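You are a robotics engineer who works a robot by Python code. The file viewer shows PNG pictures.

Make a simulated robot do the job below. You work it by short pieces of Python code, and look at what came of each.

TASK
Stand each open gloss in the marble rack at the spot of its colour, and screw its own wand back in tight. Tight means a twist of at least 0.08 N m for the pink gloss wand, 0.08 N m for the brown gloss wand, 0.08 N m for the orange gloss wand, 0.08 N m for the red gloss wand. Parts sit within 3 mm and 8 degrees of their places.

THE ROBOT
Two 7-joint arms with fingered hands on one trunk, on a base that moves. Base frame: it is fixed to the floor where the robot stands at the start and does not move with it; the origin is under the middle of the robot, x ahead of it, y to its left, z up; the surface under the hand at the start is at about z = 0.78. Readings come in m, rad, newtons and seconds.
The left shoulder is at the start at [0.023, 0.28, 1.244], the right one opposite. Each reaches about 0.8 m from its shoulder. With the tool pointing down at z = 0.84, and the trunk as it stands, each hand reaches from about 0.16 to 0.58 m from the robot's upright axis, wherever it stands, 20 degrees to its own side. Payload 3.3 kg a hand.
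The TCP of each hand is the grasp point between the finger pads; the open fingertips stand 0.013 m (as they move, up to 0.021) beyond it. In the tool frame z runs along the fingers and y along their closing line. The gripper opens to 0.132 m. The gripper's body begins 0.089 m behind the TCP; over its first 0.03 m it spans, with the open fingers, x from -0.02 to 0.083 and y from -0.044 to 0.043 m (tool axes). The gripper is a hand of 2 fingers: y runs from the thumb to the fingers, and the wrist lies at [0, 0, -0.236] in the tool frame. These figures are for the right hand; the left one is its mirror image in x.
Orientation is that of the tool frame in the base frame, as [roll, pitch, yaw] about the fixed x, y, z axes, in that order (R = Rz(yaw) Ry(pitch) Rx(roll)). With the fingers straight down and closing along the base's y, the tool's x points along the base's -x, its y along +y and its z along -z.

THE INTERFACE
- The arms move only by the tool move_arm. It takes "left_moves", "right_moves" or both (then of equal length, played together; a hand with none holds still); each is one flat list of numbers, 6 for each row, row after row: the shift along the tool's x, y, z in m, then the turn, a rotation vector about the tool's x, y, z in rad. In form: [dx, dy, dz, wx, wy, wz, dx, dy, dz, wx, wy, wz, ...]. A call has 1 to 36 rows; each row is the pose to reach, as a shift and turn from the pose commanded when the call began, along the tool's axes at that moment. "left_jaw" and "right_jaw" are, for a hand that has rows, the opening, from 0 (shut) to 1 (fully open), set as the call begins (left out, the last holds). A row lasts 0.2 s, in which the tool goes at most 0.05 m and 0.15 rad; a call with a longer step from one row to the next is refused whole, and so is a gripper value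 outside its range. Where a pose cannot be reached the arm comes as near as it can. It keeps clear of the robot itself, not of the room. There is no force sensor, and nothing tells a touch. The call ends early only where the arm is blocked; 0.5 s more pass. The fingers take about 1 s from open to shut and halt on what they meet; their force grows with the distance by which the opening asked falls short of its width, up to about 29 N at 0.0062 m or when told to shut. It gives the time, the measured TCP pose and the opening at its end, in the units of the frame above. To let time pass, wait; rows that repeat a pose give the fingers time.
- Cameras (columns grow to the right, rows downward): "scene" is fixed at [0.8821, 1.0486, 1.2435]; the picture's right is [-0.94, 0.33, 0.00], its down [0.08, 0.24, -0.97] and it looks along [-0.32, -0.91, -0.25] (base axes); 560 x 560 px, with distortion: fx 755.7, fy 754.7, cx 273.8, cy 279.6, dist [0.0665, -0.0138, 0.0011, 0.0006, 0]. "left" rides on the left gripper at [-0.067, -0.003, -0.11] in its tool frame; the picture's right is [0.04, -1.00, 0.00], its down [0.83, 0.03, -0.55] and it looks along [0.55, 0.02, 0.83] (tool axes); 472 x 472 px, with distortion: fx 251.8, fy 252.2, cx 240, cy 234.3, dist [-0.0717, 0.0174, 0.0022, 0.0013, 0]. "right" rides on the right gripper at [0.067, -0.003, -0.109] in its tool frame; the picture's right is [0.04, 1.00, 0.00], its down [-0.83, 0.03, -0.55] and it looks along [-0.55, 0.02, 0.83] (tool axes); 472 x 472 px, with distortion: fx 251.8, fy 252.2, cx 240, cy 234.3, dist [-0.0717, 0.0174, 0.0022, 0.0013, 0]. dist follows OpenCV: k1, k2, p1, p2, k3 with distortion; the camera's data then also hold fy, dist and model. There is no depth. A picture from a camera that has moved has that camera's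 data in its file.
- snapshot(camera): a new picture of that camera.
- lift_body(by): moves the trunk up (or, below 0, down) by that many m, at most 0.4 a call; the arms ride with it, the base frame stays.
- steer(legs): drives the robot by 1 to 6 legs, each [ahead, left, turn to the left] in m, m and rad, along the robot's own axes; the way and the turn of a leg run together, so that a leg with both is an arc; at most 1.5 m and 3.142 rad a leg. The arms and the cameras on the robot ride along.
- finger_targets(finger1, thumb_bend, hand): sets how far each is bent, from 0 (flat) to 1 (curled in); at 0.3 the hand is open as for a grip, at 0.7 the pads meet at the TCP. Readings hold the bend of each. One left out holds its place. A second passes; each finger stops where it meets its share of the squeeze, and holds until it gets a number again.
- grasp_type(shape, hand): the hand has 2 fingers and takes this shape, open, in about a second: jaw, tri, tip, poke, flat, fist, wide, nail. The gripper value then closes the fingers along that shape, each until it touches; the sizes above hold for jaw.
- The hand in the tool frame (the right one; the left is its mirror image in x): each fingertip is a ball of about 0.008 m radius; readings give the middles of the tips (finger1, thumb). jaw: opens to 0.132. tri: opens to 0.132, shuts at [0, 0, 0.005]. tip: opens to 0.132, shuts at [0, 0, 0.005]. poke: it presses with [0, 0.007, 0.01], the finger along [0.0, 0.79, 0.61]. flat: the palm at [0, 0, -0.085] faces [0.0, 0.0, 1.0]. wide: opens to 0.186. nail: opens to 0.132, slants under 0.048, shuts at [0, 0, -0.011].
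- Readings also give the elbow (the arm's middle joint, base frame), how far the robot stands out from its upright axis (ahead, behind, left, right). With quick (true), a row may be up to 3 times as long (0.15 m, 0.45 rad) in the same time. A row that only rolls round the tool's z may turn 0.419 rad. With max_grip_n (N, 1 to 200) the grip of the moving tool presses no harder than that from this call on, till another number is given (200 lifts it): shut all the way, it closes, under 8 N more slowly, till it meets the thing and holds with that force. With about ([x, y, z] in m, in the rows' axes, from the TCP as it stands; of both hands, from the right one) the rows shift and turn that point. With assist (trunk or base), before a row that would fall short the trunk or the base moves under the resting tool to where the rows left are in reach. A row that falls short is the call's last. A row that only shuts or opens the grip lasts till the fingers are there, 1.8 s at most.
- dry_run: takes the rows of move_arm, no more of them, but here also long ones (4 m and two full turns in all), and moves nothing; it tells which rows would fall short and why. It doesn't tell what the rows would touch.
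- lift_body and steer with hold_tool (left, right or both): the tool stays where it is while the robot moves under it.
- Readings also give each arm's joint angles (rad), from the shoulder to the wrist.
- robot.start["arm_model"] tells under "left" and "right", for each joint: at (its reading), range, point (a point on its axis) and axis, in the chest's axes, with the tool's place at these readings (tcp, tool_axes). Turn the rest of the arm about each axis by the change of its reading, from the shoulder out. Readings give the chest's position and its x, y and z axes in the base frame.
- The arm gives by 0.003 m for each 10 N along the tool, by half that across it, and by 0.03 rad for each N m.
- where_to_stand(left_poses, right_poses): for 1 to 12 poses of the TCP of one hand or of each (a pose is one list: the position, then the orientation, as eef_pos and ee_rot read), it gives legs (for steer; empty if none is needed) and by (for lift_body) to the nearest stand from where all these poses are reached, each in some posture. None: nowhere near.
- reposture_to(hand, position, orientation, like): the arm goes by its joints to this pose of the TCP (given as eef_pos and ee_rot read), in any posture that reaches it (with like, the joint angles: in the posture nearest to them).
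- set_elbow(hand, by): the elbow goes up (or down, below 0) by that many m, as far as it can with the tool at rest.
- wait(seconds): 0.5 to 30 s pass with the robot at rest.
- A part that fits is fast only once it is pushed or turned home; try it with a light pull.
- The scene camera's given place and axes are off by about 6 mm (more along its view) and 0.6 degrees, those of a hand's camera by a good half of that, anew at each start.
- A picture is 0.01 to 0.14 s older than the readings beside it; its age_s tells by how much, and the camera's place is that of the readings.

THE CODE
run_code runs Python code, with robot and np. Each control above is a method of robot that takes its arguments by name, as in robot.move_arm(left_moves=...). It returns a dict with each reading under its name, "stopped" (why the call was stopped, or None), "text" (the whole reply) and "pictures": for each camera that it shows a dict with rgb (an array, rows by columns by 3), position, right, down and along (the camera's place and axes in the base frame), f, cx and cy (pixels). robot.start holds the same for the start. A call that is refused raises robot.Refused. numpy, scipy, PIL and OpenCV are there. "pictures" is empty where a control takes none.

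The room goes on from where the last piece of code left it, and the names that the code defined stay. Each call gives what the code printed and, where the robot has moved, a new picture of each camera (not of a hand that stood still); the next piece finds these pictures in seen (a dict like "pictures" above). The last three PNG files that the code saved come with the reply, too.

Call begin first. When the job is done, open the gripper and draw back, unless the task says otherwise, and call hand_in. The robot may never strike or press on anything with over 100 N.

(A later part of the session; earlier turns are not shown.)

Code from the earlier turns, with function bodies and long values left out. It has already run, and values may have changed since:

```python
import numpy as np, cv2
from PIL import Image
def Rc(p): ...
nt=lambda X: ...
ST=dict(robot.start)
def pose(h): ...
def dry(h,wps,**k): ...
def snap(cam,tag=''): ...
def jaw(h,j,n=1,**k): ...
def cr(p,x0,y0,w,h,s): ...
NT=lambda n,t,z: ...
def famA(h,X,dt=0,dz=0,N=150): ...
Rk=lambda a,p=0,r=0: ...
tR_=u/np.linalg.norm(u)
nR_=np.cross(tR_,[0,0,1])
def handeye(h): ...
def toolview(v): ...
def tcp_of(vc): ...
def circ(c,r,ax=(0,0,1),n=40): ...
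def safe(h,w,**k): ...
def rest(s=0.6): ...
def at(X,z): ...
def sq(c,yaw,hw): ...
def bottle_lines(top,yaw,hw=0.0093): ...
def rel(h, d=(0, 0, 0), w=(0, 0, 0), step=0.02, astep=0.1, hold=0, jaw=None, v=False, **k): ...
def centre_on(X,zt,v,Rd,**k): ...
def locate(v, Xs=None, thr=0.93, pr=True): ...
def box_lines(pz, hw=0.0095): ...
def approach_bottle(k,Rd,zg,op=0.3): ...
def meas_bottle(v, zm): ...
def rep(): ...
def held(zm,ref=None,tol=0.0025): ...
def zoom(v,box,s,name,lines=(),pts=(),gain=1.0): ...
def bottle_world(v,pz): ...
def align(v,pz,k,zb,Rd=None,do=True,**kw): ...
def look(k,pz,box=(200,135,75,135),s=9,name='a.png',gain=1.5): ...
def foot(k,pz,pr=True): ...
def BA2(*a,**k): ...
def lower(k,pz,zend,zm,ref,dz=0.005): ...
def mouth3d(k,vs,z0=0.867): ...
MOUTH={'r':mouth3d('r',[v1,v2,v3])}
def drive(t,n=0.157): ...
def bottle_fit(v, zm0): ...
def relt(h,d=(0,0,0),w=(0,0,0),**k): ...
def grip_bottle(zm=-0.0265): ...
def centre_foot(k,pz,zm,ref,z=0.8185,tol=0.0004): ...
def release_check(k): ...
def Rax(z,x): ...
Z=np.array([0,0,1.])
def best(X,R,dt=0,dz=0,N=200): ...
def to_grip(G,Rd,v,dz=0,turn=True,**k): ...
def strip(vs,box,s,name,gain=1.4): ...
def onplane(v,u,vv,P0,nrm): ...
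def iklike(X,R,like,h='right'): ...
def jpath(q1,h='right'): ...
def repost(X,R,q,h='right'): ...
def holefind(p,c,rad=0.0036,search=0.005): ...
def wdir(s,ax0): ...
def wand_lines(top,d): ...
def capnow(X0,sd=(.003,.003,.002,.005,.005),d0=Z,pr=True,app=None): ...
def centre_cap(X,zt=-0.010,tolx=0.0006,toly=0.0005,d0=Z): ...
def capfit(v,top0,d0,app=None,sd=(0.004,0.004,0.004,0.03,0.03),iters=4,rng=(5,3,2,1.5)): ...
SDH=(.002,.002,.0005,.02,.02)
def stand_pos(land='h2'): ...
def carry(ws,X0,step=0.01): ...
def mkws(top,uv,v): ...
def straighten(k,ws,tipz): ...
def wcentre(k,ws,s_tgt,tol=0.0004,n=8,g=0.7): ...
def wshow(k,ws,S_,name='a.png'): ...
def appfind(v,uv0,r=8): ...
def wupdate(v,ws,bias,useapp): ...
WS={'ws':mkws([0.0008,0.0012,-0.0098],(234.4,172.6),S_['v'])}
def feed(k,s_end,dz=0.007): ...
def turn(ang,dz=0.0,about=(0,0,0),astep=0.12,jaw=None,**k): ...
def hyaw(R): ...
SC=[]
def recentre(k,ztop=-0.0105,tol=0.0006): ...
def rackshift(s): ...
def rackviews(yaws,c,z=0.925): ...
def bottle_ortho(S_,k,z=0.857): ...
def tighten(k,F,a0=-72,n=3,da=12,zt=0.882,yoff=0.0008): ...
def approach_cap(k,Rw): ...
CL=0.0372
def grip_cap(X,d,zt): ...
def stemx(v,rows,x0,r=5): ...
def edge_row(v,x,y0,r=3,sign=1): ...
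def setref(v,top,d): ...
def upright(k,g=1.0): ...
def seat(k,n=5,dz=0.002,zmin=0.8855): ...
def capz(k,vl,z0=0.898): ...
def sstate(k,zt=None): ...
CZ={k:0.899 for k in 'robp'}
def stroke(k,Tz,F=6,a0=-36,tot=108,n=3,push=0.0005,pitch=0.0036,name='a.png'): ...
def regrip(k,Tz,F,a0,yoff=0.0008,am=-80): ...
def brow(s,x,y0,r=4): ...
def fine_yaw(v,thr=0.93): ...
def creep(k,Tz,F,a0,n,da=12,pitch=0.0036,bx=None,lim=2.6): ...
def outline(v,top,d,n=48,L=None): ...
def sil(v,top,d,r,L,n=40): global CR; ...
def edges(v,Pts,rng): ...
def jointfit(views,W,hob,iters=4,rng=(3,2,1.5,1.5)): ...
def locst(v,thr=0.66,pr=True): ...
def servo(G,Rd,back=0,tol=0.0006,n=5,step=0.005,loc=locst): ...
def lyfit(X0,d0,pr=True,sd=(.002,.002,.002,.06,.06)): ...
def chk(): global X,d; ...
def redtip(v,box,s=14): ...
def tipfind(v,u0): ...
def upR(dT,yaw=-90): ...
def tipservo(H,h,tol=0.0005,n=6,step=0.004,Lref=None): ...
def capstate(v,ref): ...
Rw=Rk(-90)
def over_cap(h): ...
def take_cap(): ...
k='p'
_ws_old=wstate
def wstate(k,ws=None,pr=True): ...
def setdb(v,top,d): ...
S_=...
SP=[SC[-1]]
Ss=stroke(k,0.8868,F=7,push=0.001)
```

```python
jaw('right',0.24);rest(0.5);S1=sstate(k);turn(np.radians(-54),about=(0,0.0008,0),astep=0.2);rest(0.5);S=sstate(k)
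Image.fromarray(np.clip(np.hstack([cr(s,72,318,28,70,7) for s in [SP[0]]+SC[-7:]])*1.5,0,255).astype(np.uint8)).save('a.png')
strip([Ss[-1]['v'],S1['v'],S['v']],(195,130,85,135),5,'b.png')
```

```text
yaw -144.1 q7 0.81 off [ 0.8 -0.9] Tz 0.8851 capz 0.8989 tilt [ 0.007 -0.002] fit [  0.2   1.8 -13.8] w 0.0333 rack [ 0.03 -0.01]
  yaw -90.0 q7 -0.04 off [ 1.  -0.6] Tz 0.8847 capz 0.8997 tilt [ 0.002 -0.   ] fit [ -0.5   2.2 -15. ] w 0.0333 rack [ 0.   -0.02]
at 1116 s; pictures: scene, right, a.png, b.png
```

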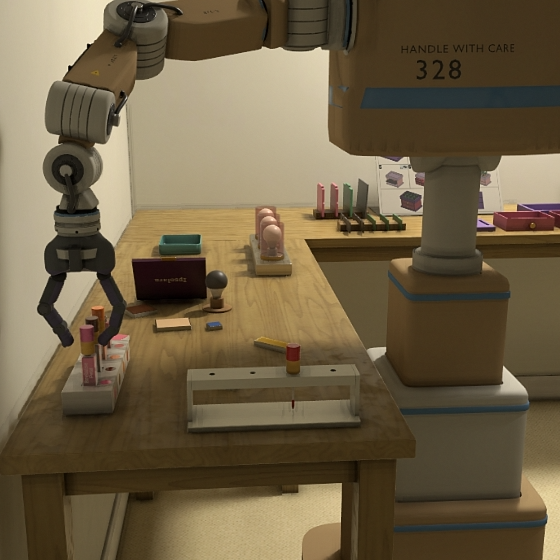

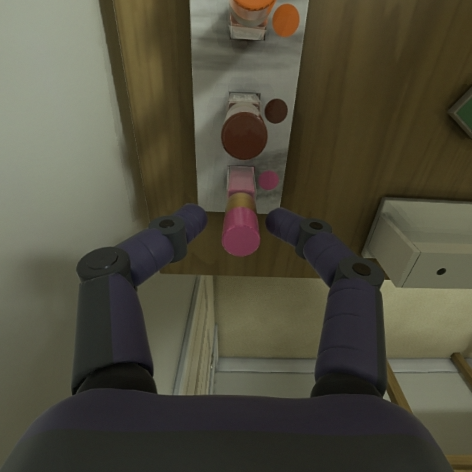

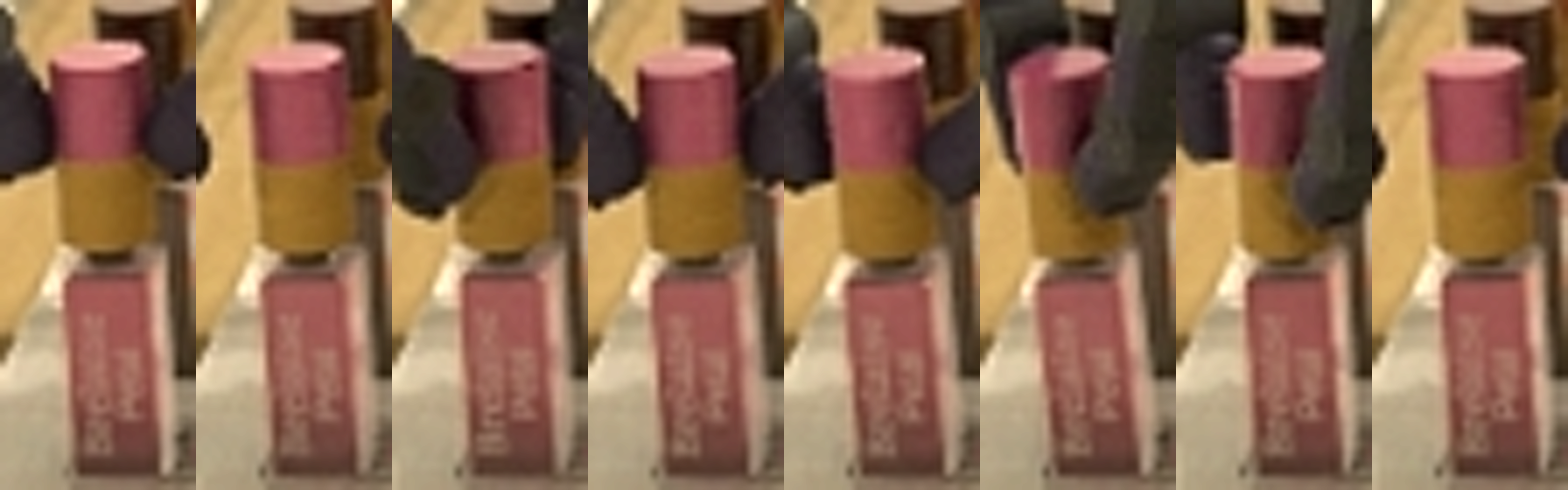

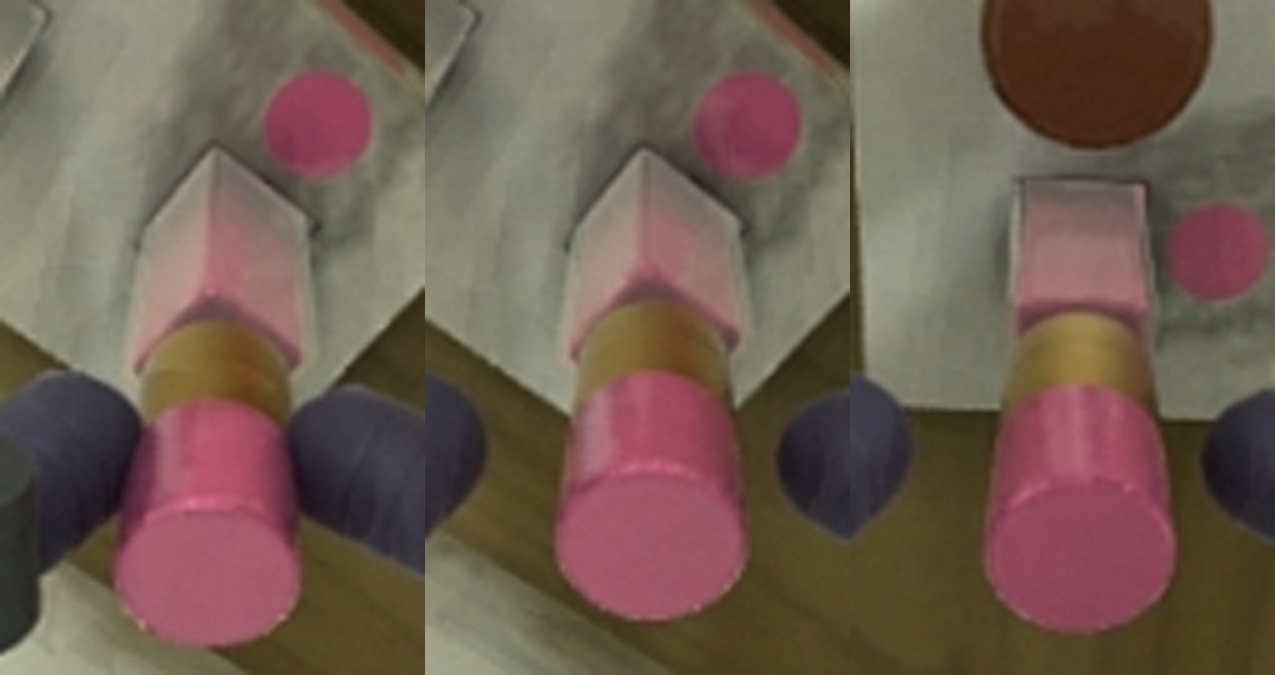

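```python
def regrip(k,Tz,F,a0,yoff=0.0004,am=-80,cz=None):
    jaw('right',0.24);rest(0.5)
    R=pose('right')[1];am=min(a0,am);turn(np.radians(hyaw(R)-am),about=(0,yoff,0),astep=0.2);rest(0.5)
    for i in range(5):
        v=locate(snap('right'),pr=False);T,R=tcp_of(v);e=at(MOUTH[k],Tz)-T-R@np.array([0,yoff,0]);w=np.cross(R[:,2],-Z)
        if np.linalg.norm(e)<0.0007 and np.linalg.norm(w)<0.008: break
        rel('right',0.8*e,0.9*w*(np.linalg.norm(w)>0.005),step=0.003,astep=0.02);rest(0.5)
    S=[sstate(k)];cz=CAPZ[k]
    if a0>am+0.5: turn(np.radians(am-a0),about=(0,yoff,0),astep=0.15);rest(0.5)
    for i in range(4):
        v=snap('right');zt=pose('right')[0][2]-cz
        X,d,_=capfit(toolview(v),np.array([0,0,zt]),Z,sd=(.003,.003,.0001,.005,.005));e=np.array([X[0],X[1]-yoff,0]);print('    centre',np.round(X*1e3,1))
        if abs(e[0])<0.0006 and abs(e[1])<0.0009: break
        relt('right',0.7*e);rest(0.5)
    jaw('right',0.0,max_grip_n=F);rest(0.5);S.append(sstate(k));return S
CAPZ={'p':0.8992}
Ss=stroke(k,0.8860,F=6,push=0.0005);SP.append(SC[-5]);print(brow(SP[-1],87,342))
```

```text
yaw -79.8 q7 -0.21 off [ 0.2 -0.1] Tz 0.8854 capz 0.8999 tilt [-0.001 -0.002] fit [ -0.2   1.3 -14.5] w 0.0333 rack [ 0.01 -0.02]
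    centre [ -2.4  -0.1 -12.2]
    centre [  0.3   0.1 -12.8]
no spots
  yaw -35.8 q7 -0.92 off [-1.2  1.6] Tz 0.8858 capz 0.9015 tilt [ 0.007 -0.   ] fit [  1.7   1.2 -15.5] w 0.0167 rack [ 0.05 -0.02]
  yaw -71.8 q7 -0.35 off [-1.2  1.2] Tz 0.8850 capz 0.9003 tilt [0.003 0.   ] fit [  1.3   1.4 -15.1] w 0.0167 rack [ 0.04 -0.02]
  yaw -107.9 q7 0.24 off [-1.5  0.2] Tz 0.8850 capz 0.8963 tilt [0.    0.001] fit [ -1.    1.7 -11.5] w 0.0167 rack [ 0.02 -0.01]
  yaw -143.8 q7 0.82 off [-2.2  0.5] Tz 0.8850 capz 0.8948 tilt [ 0.007 -0.004] fit [ -2.2   1.5 -10. ] w 0.0167 rack [ 0.01 -0.03]
341.63
at 1133 s; pictures: scene, right, a.png
```

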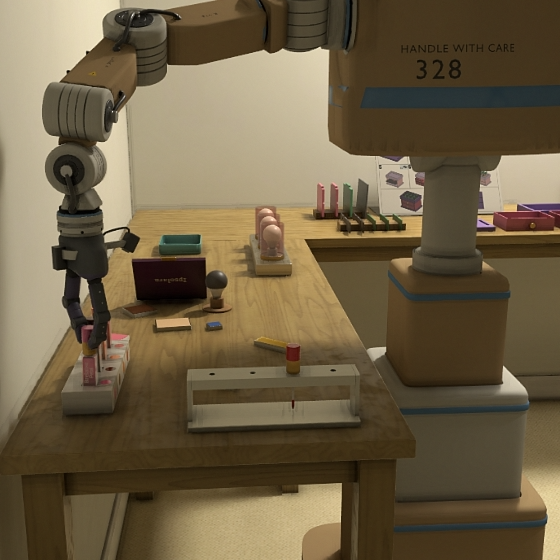

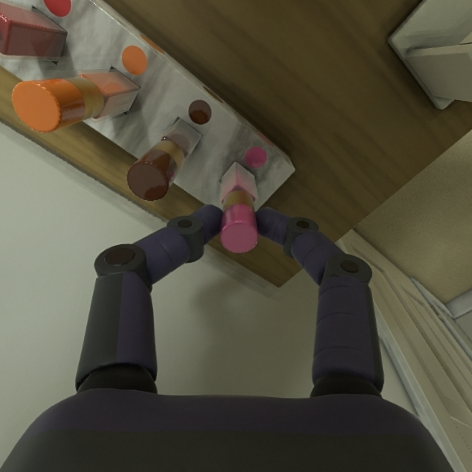

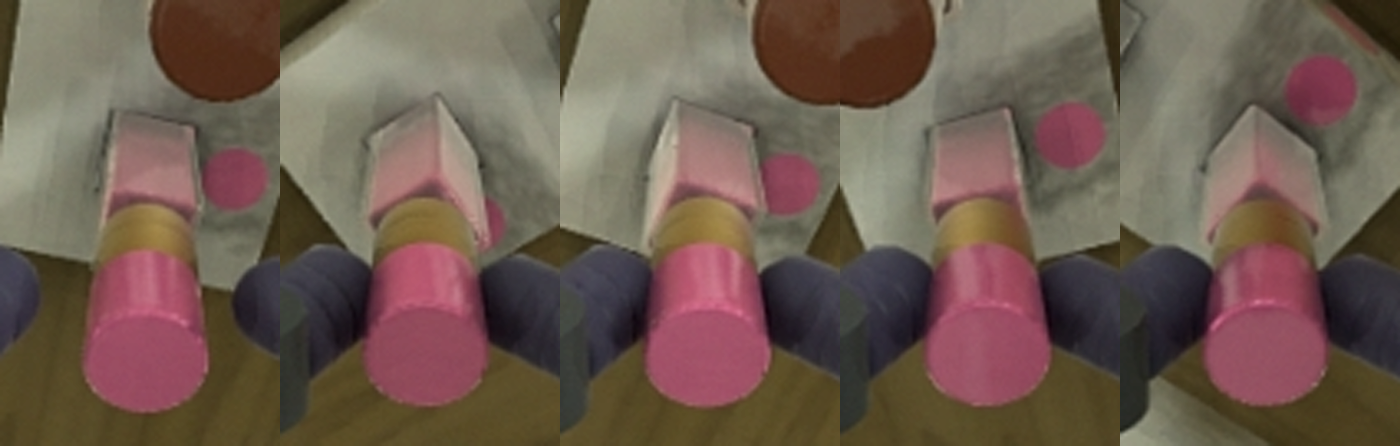

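```python
CAPZ['p']=0.8988
Ss=stroke(k,0.8852,F=6,push=0.0003,name='b.png');SP.append(SC[-5]);print(brow(SP[-1],87,342))
CAPZ['p']=0.8979
Ss=stroke(k,0.8842,F=7,a0=-60,tot=80,n=3,push=0.0003);SP.append(SC[-5]);print(brow(SP[-1],87,342))
print([brow(s,87,342) for s in SP])
```

```text
yaw -80.1 q7 -0.20 off [0.3 0.4] Tz 0.8854 capz 0.8990 tilt [-0.003  0.001] fit [  0.2   0.7 -13.6] w 0.0326 rack [ 0.05 -0.02]
    centre [ -0.4   0.8 -13.8]
no spots
  yaw -36.2 q7 -0.92 off [ 0.8 -0.5] Tz 0.8852 capz 0.8994 tilt [-0.004 -0.003] fit [ -1.1   0.7 -14.1] w 0.0177 rack [ 0.02 -0.02]
  yaw -72.1 q7 -0.35 off [0.7 1. ] Tz 0.8847 capz 0.9013 tilt [-0.002 -0.001] fit [  0.4   0.5 -16.3] w 0.0177 rack [ 0.03 -0.  ]
  yaw -108.1 q7 0.25 off [ 0.7 -0. ] Tz 0.8850 capz 0.9008 tilt [0.001 0.003] fit [ -0.2   0.5 -15.6] w 0.0177 rack [ 0.04 -0.04]
  yaw -144.1 q7 0.82 off [0.1 0.2] Tz 0.8849 capz 0.9008 tilt [-0.007  0.004] fit [ -0.2   0.8 -15.6] w 0.0171 rack [ 0.05 -0.03]
342.26
  yaw -80.1 q7 -0.21 off [-0.2 -0.1] Tz 0.8840 capz 0.8979 tilt [0.003 0.001] fit [ -0.1   0.7 -13.9] w 0.0335 rack [ 0.04 -0.02]
    centre [ -0.2   0.1 -13.3]
no spots
  yaw -60.1 q7 -0.54 off [0.  1.4] Tz 0.8844 capz 0.9001 tilt [-0.001 -0.002] fit [  0.8   0.8 -15.3] w 0.0166 rack [ 0.03 -0.01]
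  yaw -86.4 q7 -0.12 off [-0.1  0.3] Tz 0.8836 capz 0.8982 tilt [0.002 0.001] fit [  0.1   0.7 -14.4] w 0.0166 rack [ 0.04 -0.  ]
  yaw -113.3 q7 0.31 off [-0.6  0.1] Tz 0.8842 capz 0.8986 tilt [ 0.006 -0.005] fit [ -0.3   0.7 -14.3] w 0.0166 rack [ 0.04 -0.02]
  yaw -139.8 q7 0.75 off [-0.7 -0.2] Tz 0.8838 capz 0.8971 tilt [ 0.002 -0.005] fit [ -0.8   0.7 -13.2] w 0.0166 rack [ 0.01 -0.02]
342.63
[np.float64(340.5), np.float64(341.09), np.float64(341.63), np.float64(342.26), np.float64(342.63)]
at 1164 s; pictures: scene, right, b.png, a.png
```

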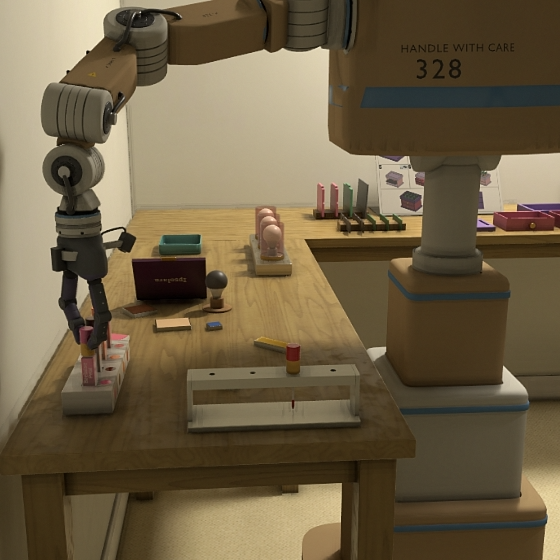

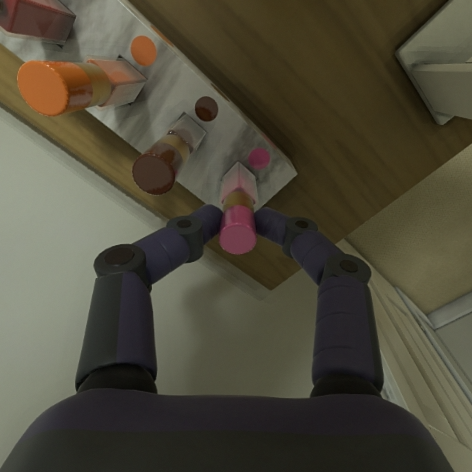

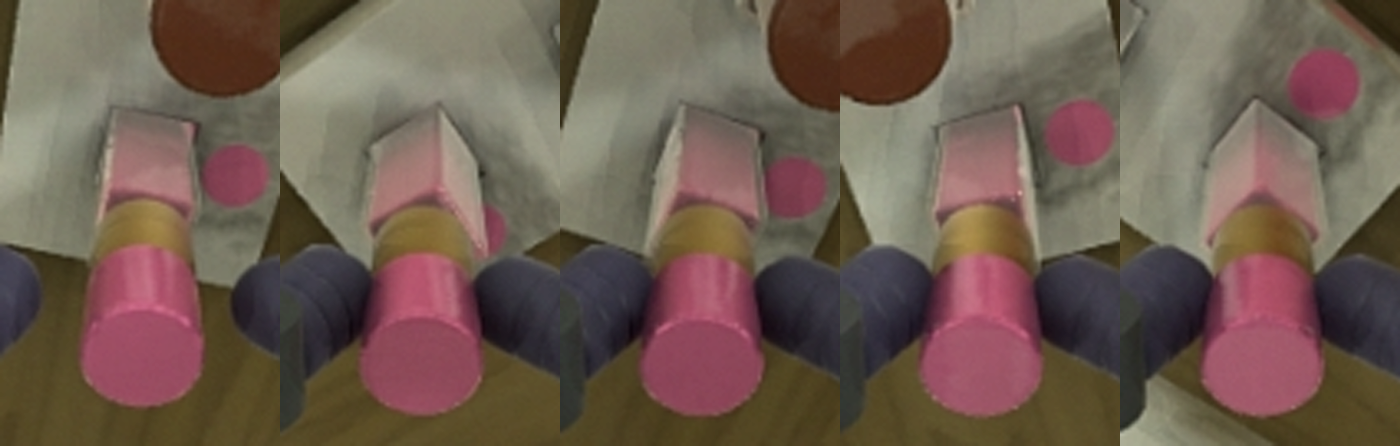

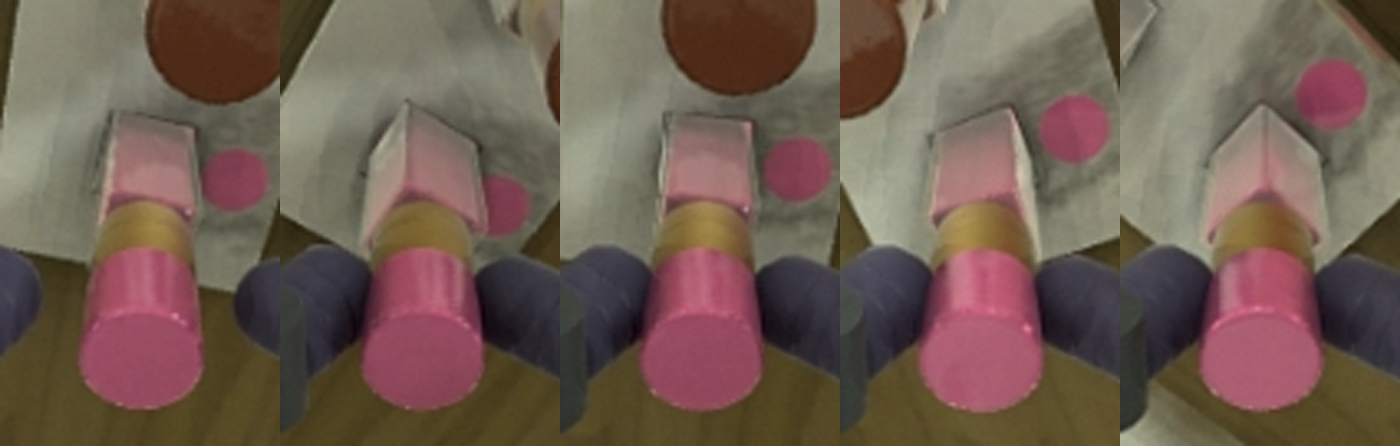

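```python
CAPZ['p']=0.8972
Ss=creep(k,0.8832,10,-70,5,da=14,bx=(87,343))
```

```text
yaw -78.2 q7 -0.26 off [-0.   0.2] Tz 0.8834 capz 0.8976 tilt [ 0.002 -0.002] fit [  0.2   0.7 -14.2] w 0.0325 rack [ 0.02 -0.  ]
    centre [ -0.6   0.2 -13.3]
  yaw -70.2 q7 -0.39 off [-0.1 -0.1] Tz 0.8835 capz 0.8986 tilt [-0.    -0.005] fit [ -0.3   0.5 -15. ] w 0.017 rack [ 0.01 -0.02]
  yaw -83.9 q7 -0.17 off [-0.3  0.3] Tz 0.8830 capz 0.8986 tilt [ 0.003 -0.003] fit [  0.1   0.4 -15.4] w 0.0171 rack [ 0.01 -0.01]
      dv [-0.16 -0.14] yaw -83.91 step nan q7 -0.171 tips [ -0.2  16.5   3.9  -0.4 -15.    4.1]
  yaw -98.0 q7 0.07 off [-0.8  1.1] Tz 0.8839 capz 0.9004 tilt [-0.002 -0.001] fit [  0.6   0.5 -16.2] w 0.0169 rack [ 0.03 -0.02]
      dv [0.01 0.06] yaw -97.96 step 14.05 q7 0.075 tips [ -0.2  16.5   3.9  -0.4 -15.    4.1]
  yaw -112.1 q7 0.30 off [0.1 0.5] Tz 0.8842 capz 0.9001 tilt [-0.    -0.003] fit [  0.2   0.4 -15.6] w 0.0169 rack [ 0.05 -0.03]
      dv [-0.16  0.03] yaw -112.18 step 14.22 q7 0.298 tips [  0.   15.7   3.7  -0.4 -15.    4.1]
  yaw -126.1 q7 0.53 off [-0.7  1. ] Tz 0.8837 capz 0.8993 tilt [ 0.003 -0.002] fit [ -0.1   0.5 -15.3] w 0.0169 rack [ 0.04 -0.02]
      dv [0.02 0.07] yaw -126.13 step 13.95 q7 0.525 tips [  0.   15.7   3.7  -0.4 -15.    4.1]
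  yaw -140.0 q7 0.75 off [-1.8  0.4] Tz 0.8837 capz 0.8968 tilt [-0.001  0.001] fit [ -1.5   0.7 -13.1] w 0.0169 rack [-0.02 -0.02]
      dv [ 0.32 -0.1 ] yaw -140.06 step 13.94 q7 0.75 tips [  0.   15.7   3.7  -0.4 -15.    4.1]
  yaw -140.1 q7 0.75 off [-1.9  0.4] Tz 0.8835 capz 0.8968 tilt [-0.002  0.003] fit [ -1.3  -0.8 -13.3] w 0.0322 rack [-0.01 -0.03]
spring 0.02 q7 0.75 343.49
at 1185 s; pictures: scene, right, a.png
```

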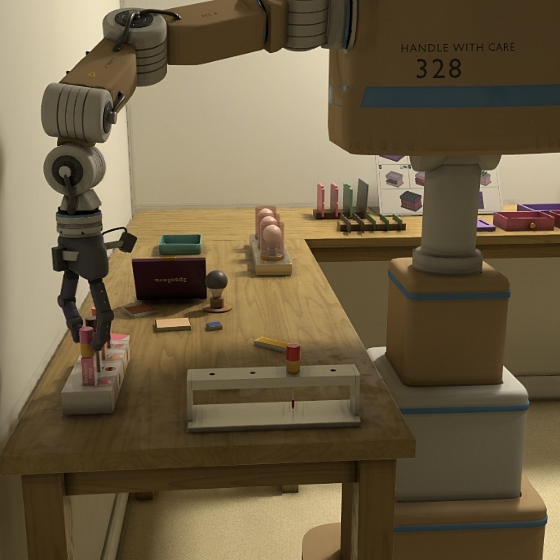

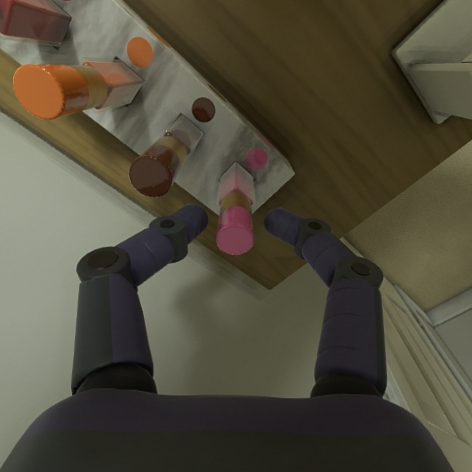

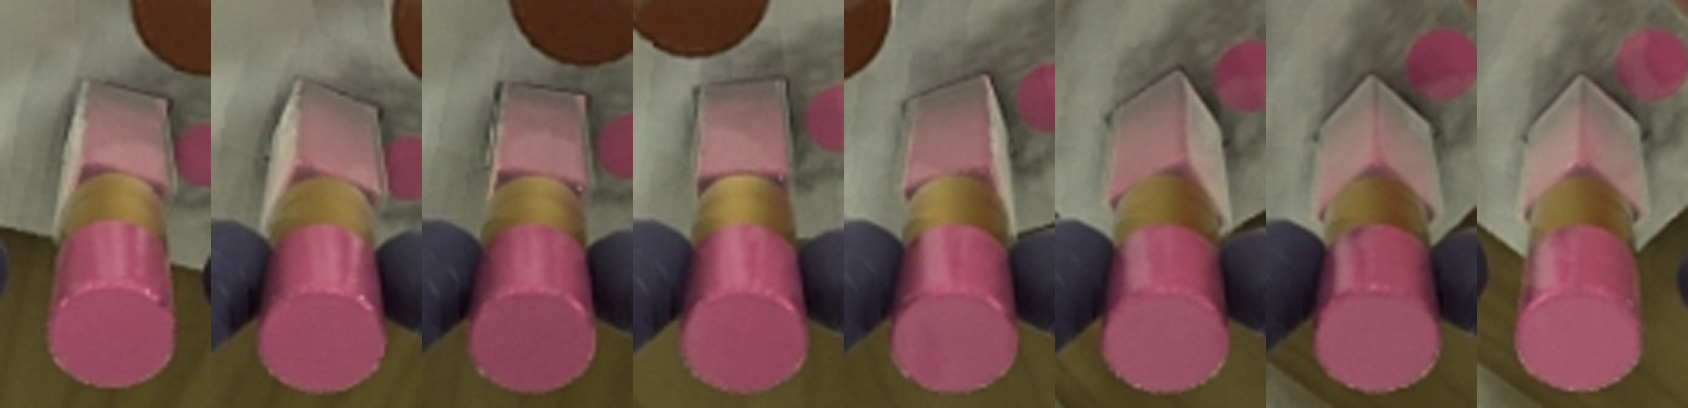

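```python
CAPZ['p']=0.8967
Ss=creep(k,0.8825,16,-78,6,da=10,pitch=0.002,bx=(87,344))
```

```text
yaw -78.3 q7 -0.24 off [ 0.3 -0.3] Tz 0.8826 capz 0.8970 tilt [ 0.001 -0.003] fit [ -0.3   0.6 -14.5] w 0.0322 rack [-0.02 -0.01]
    centre [ -1.    0.6 -13.5]
    centre [  1.1   0.2 -14.1]
    centre [ -1.    0.2 -12.6]
    centre [ -0.9   0.1 -12.6]
  yaw -78.3 q7 -0.24 off [0.4 0.6] Tz 0.8833 capz 0.8978 tilt [ 0.    -0.004] fit [  0.5   0.5 -14.4] w 0.0177 rack [-0.03 -0.03]
  yaw -88.3 q7 -0.09 off [0.3 1.5] Tz 0.8827 capz 0.8988 tilt [-0.002 -0.004] fit [  1.3   0.4 -15.9] w 0.0177 rack [ 0.04 -0.02]
      dv [-0.12  0.24] yaw -88.25 step 10.05 q7 -0.091 tips [ -0.8  15.4   3.4  -0.3 -14.1   4. ]
  yaw -98.3 q7 0.07 off [-0.1  1.9] Tz 0.8824 capz 0.8989 tilt [-0.    -0.003] fit [  1.6   0.4 -16.2] w 0.0177 rack [ 0.02 -0.03]
      dv [-0.08  0.16] yaw -98.30 step 10.05 q7 0.07 tips [ -0.8  15.4   3.4  -0.3 -14.1   4. ]
  yaw -108.2 q7 0.22 off [0.3 1.3] Tz 0.8825 capz 0.8982 tilt [-0.004 -0.005] fit [  1.2   0.4 -15.6] w 0.0177 rack [ 0.05 -0.01]
      dv [-0.1   0.16] yaw -108.16 step 9.85 q7 0.218 tips [ -0.8  15.4   3.4  -0.3 -14.1   4. ]
  yaw -117.9 q7 0.38 off [0.1 1.6] Tz 0.8834 capz 0.8993 tilt [-0.    -0.004] fit [  1.2   0.5 -15.6] w 0.0177 rack [ 0.05 -0.02]
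      dv [-0.05  0.16] yaw -117.91 step 9.75 q7 0.377 tips [ -0.8  15.4   3.4  -0.3 -14.1   4. ]
  yaw -127.8 q7 0.53 off [0.3 1.7] Tz 0.8826 capz 0.8985 tilt [-0.002  0.001] fit [  1.2   0.4 -15.7] w 0.0177 rack [ 0.04 -0.01]
      dv [-0.2   0.19] yaw -127.83 step 9.93 q7 0.534 tips [ -0.8  15.4   3.4  -0.3 -14.1   4. ]
  yaw -138.0 q7 0.70 off [0.5 1.6] Tz 0.8827 capz 0.8945 tilt [ 0.001 -0.001] fit [  1.5   0.5 -12. ] w 0.0174 rack [-0.03 -0.01]
      dv [ 0.02 -4.47] yaw -137.94 step 10.11 q7 0.696 tips [ -0.8  14.    3.9  -0.3 -14.1   4. ]
cap or rack shifted
  yaw -138.2 q7 0.70 off [0.4 1.4] Tz 0.8825 capz 0.8968 tilt [ 0.001 -0.002] fit [  1.1  -0.  -14.2] w 0.0315 rack [ 0.04 -0.03]
spring 0.26 q7 0.698 343.65
at 1209 s; pictures: scene, a.png
```

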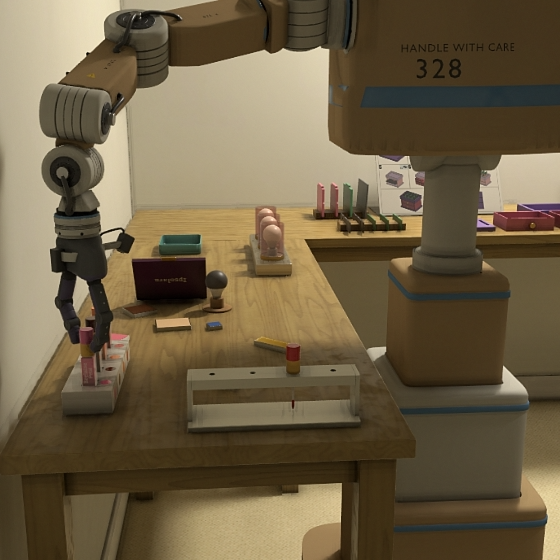

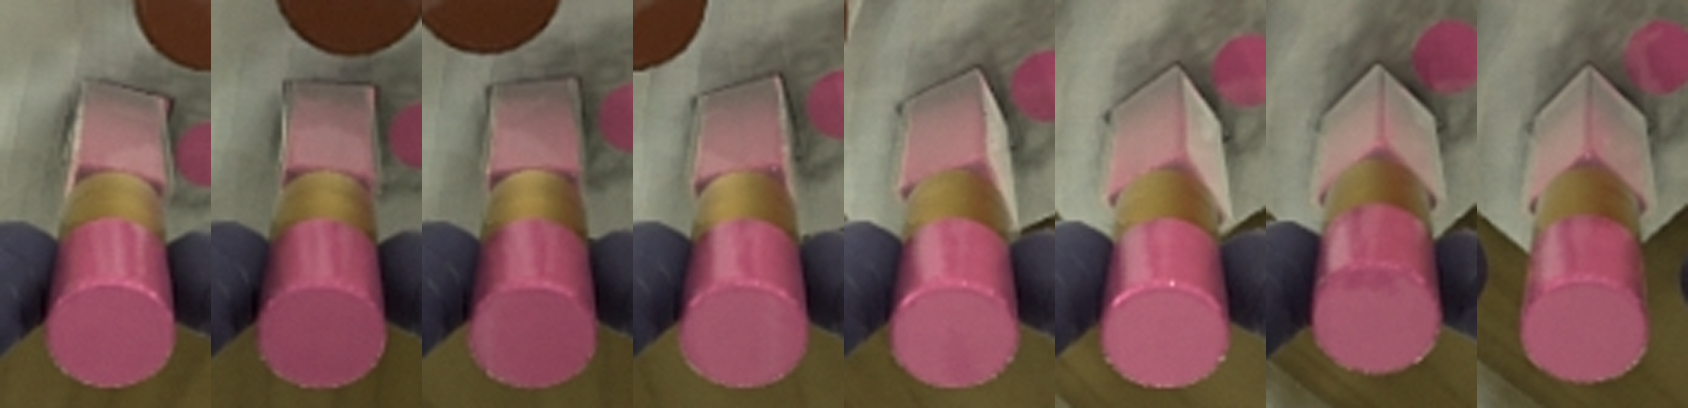

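```python
CAPZ['p']=0.8966
Ss=creep(k,0.8822,18,-80,4,da=8,pitch=0.0,bx=(87,344))
```

```text
yaw -80.2 q7 -0.20 off [0.6 0.2] Tz 0.8824 capz 0.8971 tilt [-0.003  0.002] fit [  0.    1.1 -14.7] w 0.0315 rack [ 0.02 -0.03]
    centre [ -0.2   1.1 -14.4]
  yaw -80.2 q7 -0.20 off [0.6 0.3] Tz 0.8823 capz 0.8984 tilt [-0.003  0.002] fit [ -0.    2.2 -16. ] w 0.017 rack [ 0.02 -0.01]
  yaw -88.0 q7 -0.08 off [0.9 0.1] Tz 0.8810 capz 0.8969 tilt [-0.001 -0.004] fit [ -0.1   2.  -15.8] w 0.0167 rack [ 0.06 -0.01]
      dv [-0.29 -0.18] yaw -88.01 step nan q7 -0.079 tips [ -0.3  16.5   4.1  -0.4 -12.8   3.2]
  yaw -95.5 q7 0.04 off [1.  0.2] Tz 0.8820 capz 0.8983 tilt [-0.004 -0.001] fit [  0.1   1.9 -16.1] w 0.0166 rack [ 0.01 -0.01]
      dv [-0.54 -0.08] yaw -95.51 step 7.50 q7 0.037 tips [ -0.3  16.5   4.1  -0.4 -12.8   3.2]
  yaw -103.5 q7 0.17 off [0.6 1.1] Tz 0.8810 capz 0.8966 tilt [-0.001 -0.005] fit [  1.1   1.6 -15.4] w 0.0166 rack [-0.05 -0.01]
      dv [-1.07 -2.63] yaw -103.47 step 7.97 q7 0.166 tips [ -0.3  16.5   4.1  -0.4 -12.8   3.2]
cap or rack shifted
  yaw -103.9 q7 0.17 off [0.9 0.7] Tz 0.8811 capz 0.8969 tilt [-0.    -0.005] fit [  1.    1.6 -15.8] w 0.0331 rack [ 0.02 -0.02]
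spring 0.32 q7 0.171 343.64
at 1222 s; pictures: scene, right, a.png
```

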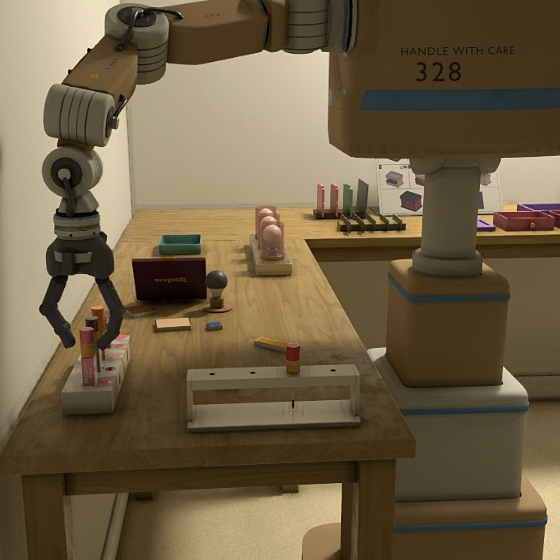

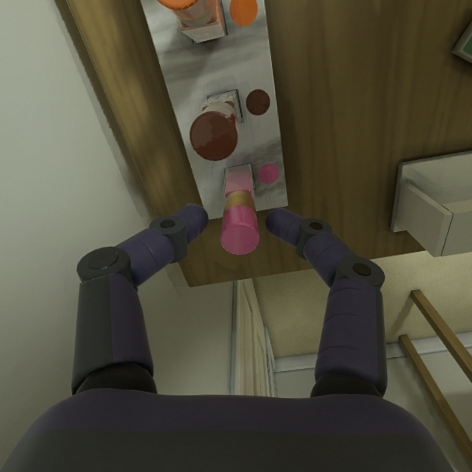

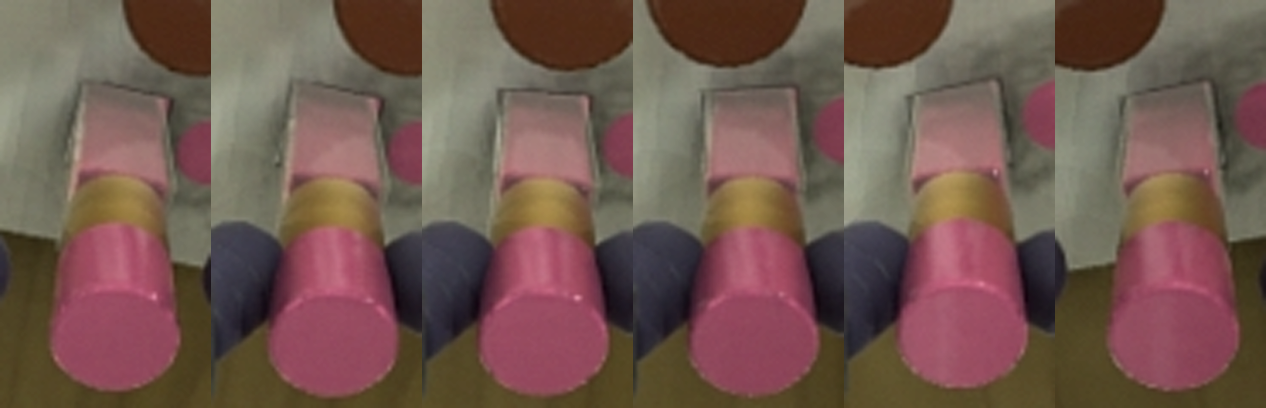

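```python
rel('right',(0,0,0.075),step=0.012);rest(0.5)
safe('right',[(NT(0.62,0.27,0.96),Rw)],step=0.025)
v,X,d=over_cap('h2')
```

```text
right [0.6686 0.0969 0.9594] [-3.135  0.001 -1.84 ] w 0.033 q [ 1.47  1.11 -1.71  1.56 -1.34 -0.05  0.45]  perr(mm) [-1.2  3.6 -0.6] rerr [-0.001 -0.007 -0.004]
right [0.5366 0.156  0.9209] [ 3.137 -0.002 -1.84 ] w 0.0357 q [ 1.5   0.74 -1.9   1.64 -1.18 -0.08  0.89]  perr(mm) [-0.6  0.2  0.9] rerr [-0.001  0.005 -0.004]
holes ['h1', 'h3', 'h4'] corr [ 0.3 -0.2  0.5  0.1  0.  -0.3]
[0.4759 0.295  0.8857] [ 0.0004  0.0004 -0.    ] 0.19017223852125265
shift mm [ -0.3   0.3 -23.6] turn [-0.0022 -0.0054  0.003 ]
holes ['h1', 'h3', 'h4'] corr [ 0.  -0.3  0.3  0.1 -0.2  0.2]
[0.4758 0.2953 0.8857] [ 0.0003  0.0007 -0.    ] 0.2406458368356756
shift mm [  0.7   1.  -23.3] turn [ 0.0022  0.0024 -0.0075]
holes ['h1', 'h3', 'h4'] corr [ 0.2 -0.3  0.5  0.1 -0.2  0.4]
[0.4749 0.2952 0.8742] [-0.0001 -0.0007 -0.0114] [-0.0018 -0.0019  1.    ] 0.2494651799545699
at 1233 s; pictures: scene, right, a.png
```

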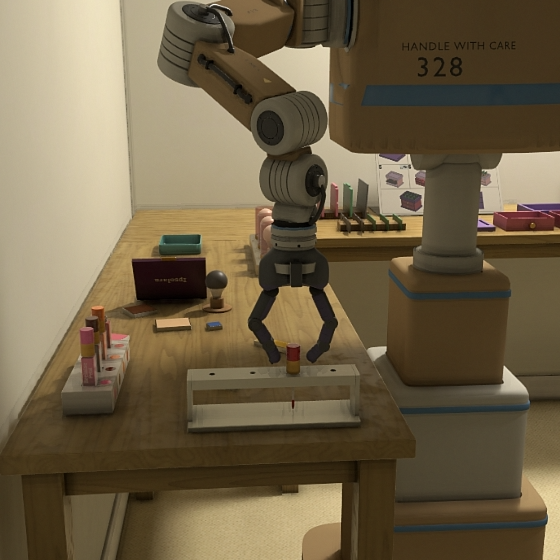

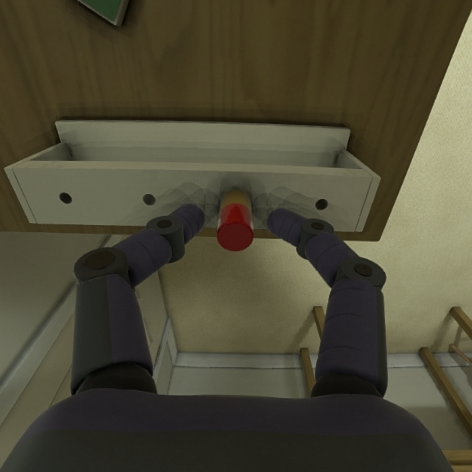

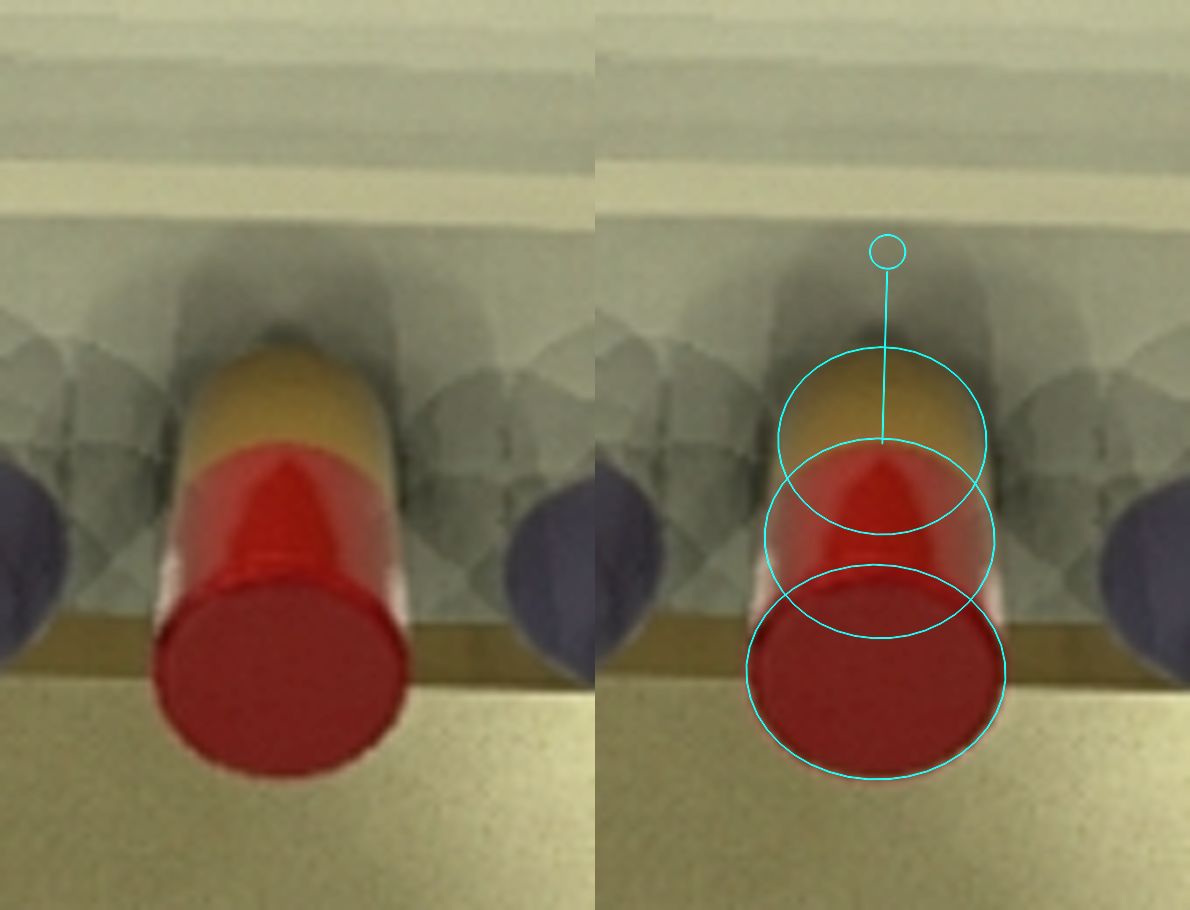

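```python
v,X,zt=take_cap();print(zt,nt(pose('right')[0]))
k='r';a,q=appfind(v,(236.5,175));ws0=mkws([X[0],X[1],zt],a,v);print(a,q,ws0)
print(dry('right',[(NT(0.62,0.12,0.962),Rw),(NT(0.70,0.087,0.962),Rw),(at(MOUTH[k],0.962),Rw),(at(MOUTH[k],0.882),Rw),(at(MOUTH[k],0.882),Rk(-145)),(at(MOUTH[k],0.882),Rk(-35))]))
for dt in (0,-0.06,-0.12): print(dt,famA('right',at(MOUTH[k],0.96),dt=dt),famA('right',at(MOUTH[k],0.882),dt=dt))
```

```text
top [ -0.7  -0.8 -10.6]
  top [ -0.3   0.7 -11.6]
  top [  0.2   0.2 -12.7]
  t 1239.0 w 0.0154 tips [ -0.1  16.3   4.7  -0.2 -14.6   4.1] top [ -0.4   0.5 -12.7] dir [-0.004  0.007] e 0.13
  t 1240.6 w 0.0154 tips [ -0.1  16.3   4.7  -0.2 -14.6   4.1] top [ -0.5   0.5 -12.7] dir [-0.004  0.007] e 0.16
  t 1242.2 w 0.0154 tips [ -0.1  16.3   4.7  -0.2 -14.6   4.1] top [ -0.5   0.5 -12.7] dir [-0.005 -0.001] e 0.18
  t 1244.1 w 0.0154 tips [ -0.1  16.3   4.7  -0.2 -14.6   4.1] top [ -0.5   0.5 -12.7] dir [-0.005  0.   ] e 0.17
  t 1246.1 w 0.0154 tips [ -0.1  16.3   4.7  -0.2 -14.6   4.1] top [ -0.4   0.6 -12.7] dir [-0.004  0.003] e 0.16
-0.012695631825029752 [0.4766 0.2963 0.9487]
[237.1601 175.3666] 57.0 (array([-0.0004,  0.0006, -0.0127]), array([ 0.0095, -0.0094,  0.9999]))
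every row is in reach
right fingertips at the last pose, as now bent (base frame): [[0.743, -0.132, 0.877], [0.767, -0.112, 0.878]]
0 none none
-0.06 none [ 1.29  1.43 -1.97  1.39 -0.89  0.07] 0.58
-0.12 [ 1.75  1.33 -2.19  1.31 -1.15  0.15] 0.31 [ 1.32  1.23 -1.98  1.14 -0.94  0.17] 0.53
at 1246 s; pictures: scene, right, a.png
```

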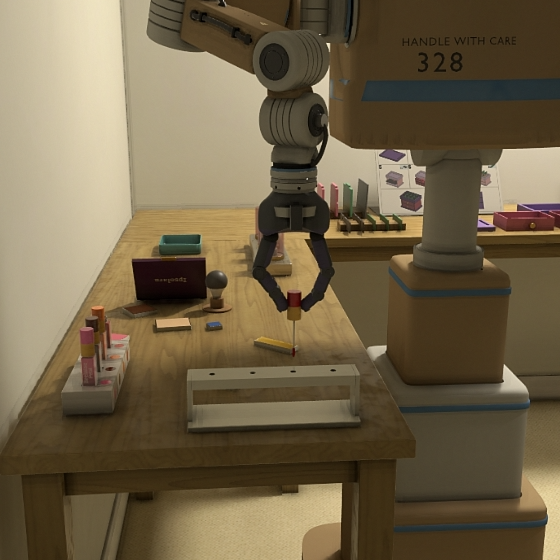

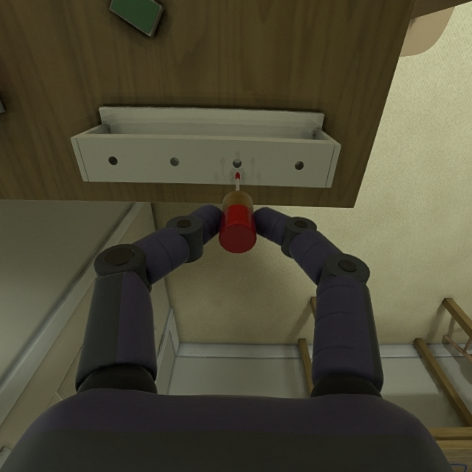

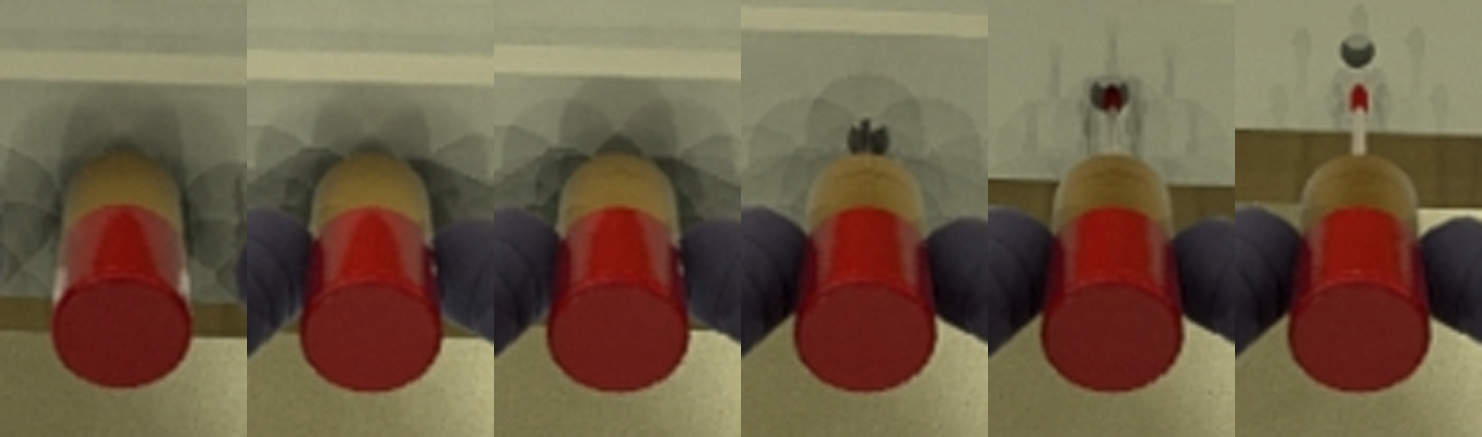

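```python
v,X,d=carry([(NT(0.55,0.25,0.962),Rw),(NT(0.63,0.21,0.962),Rw)],X,step=0.008)
drive(-0.218);v,X,d=capnow(X,SDH);assert ST['right_gripper_width']>0.011
print(dry('right',[(NT(0.70,0.087,0.962),Rw),(at(MOUTH[k],0.962),Rw),(at(MOUTH[k],0.882),Rw),(at(MOUTH[k],0.882),Rk(-145)),(at(MOUTH[k],0.882),Rk(-35))]))
v,X,d=carry([(NT(0.70,0.085,0.962),Rw),(at(MOUTH[k],0.961),Rw)],X,step=0.008);rest(0.5)
v=snap('right');print(appfind(v,(237.2,175.4)));locate(v)
zoom(toolview(v),(200,135,75,125),7,'a.png',wand_lines(*ws0),gain=1.5)
```

```text
right [0.5974 0.0903 0.9621] [-3.139  0.002 -1.838] w 0.0155 q [ 1.56  1.06 -1.86  1.85 -1.28 -0.1   0.79]  perr(mm) [ 0.4 -2.6  0.1] rerr [ 0.001 -0.003 -0.002]
  t 1248.7 w 0.0155 tips [ -0.1  16.3   4.7  -0.2 -14.6   4.1] top [ -0.4   0.5 -12.7] dir [-0.003  0.001] e 0.12
right [0.6619 0.0338 0.9614] [-3.141  0.002 -1.838] w 0.0155 q [ 1.56  1.31 -1.87  1.84 -1.27 -0.09  0.52]  perr(mm) [-1.4  1.  -0.6] rerr [ 0.002 -0.001 -0.002]
  t 1251.2 w 0.0155 tips [ -0.1  16.3   4.7  -0.2 -14.6   4.1] top [ -0.4   0.6 -12.6] dir [-0.004  0.005] e 0.12
base [ 0.161  -0.2129  0.    ] [ 0.0978 -0.2484  1.309 ]
  t 1253.4 w 0.0155 tips [ -0.1  16.3   4.7  -0.2 -14.6   4.1] top [ -0.4   0.5 -12.5] dir [-0.006  0.002] e 0.13
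every row is in reach
right fingertips at the last pose, as now bent (base frame): [[0.744, -0.131, 0.877], [0.768, -0.111, 0.878]]
right [ 0.6993 -0.1049  0.9615] [ 3.141 -0.003 -1.837] w 0.0155 q [ 1.55  1.39 -1.86  1.62 -1.26 -0.02  0.23]  perr(mm) [ 2.2  1.5 -0.5] rerr [-0.003  0.001 -0.001]
  t 1255.9 w 0.0155 tips [ -0.1  16.3   4.7  -0.2 -14.6   4.1] top [ -0.5   0.4 -12.6] dir [-0.002  0.004] e 0.22
right [ 0.7541 -0.121   0.9617] [ 3.141 -0.003 -1.837] w 0.0155 q [ 1.54  1.38 -1.86  1.36 -1.26  0.06 -0.01]  perr(mm) [-1.7 -0.6  0.7] rerr [-0.003  0.001 -0.001]
  t 1258.0 w 0.0155 tips [ -0.1  16.3   4.7  -0.2 -14.6   4.1] top [ -0.5   0.6 -12.5] dir [-0.003  0.003] e 0.15
(array([237.1112, 175.3117]), np.float64(54.5))
spots ['r', 'p'] corr [ 1.1  0.   0.3 -0.1  0.8 -1.1]
at 1258 s; pictures: scene, right, left, a.png
```

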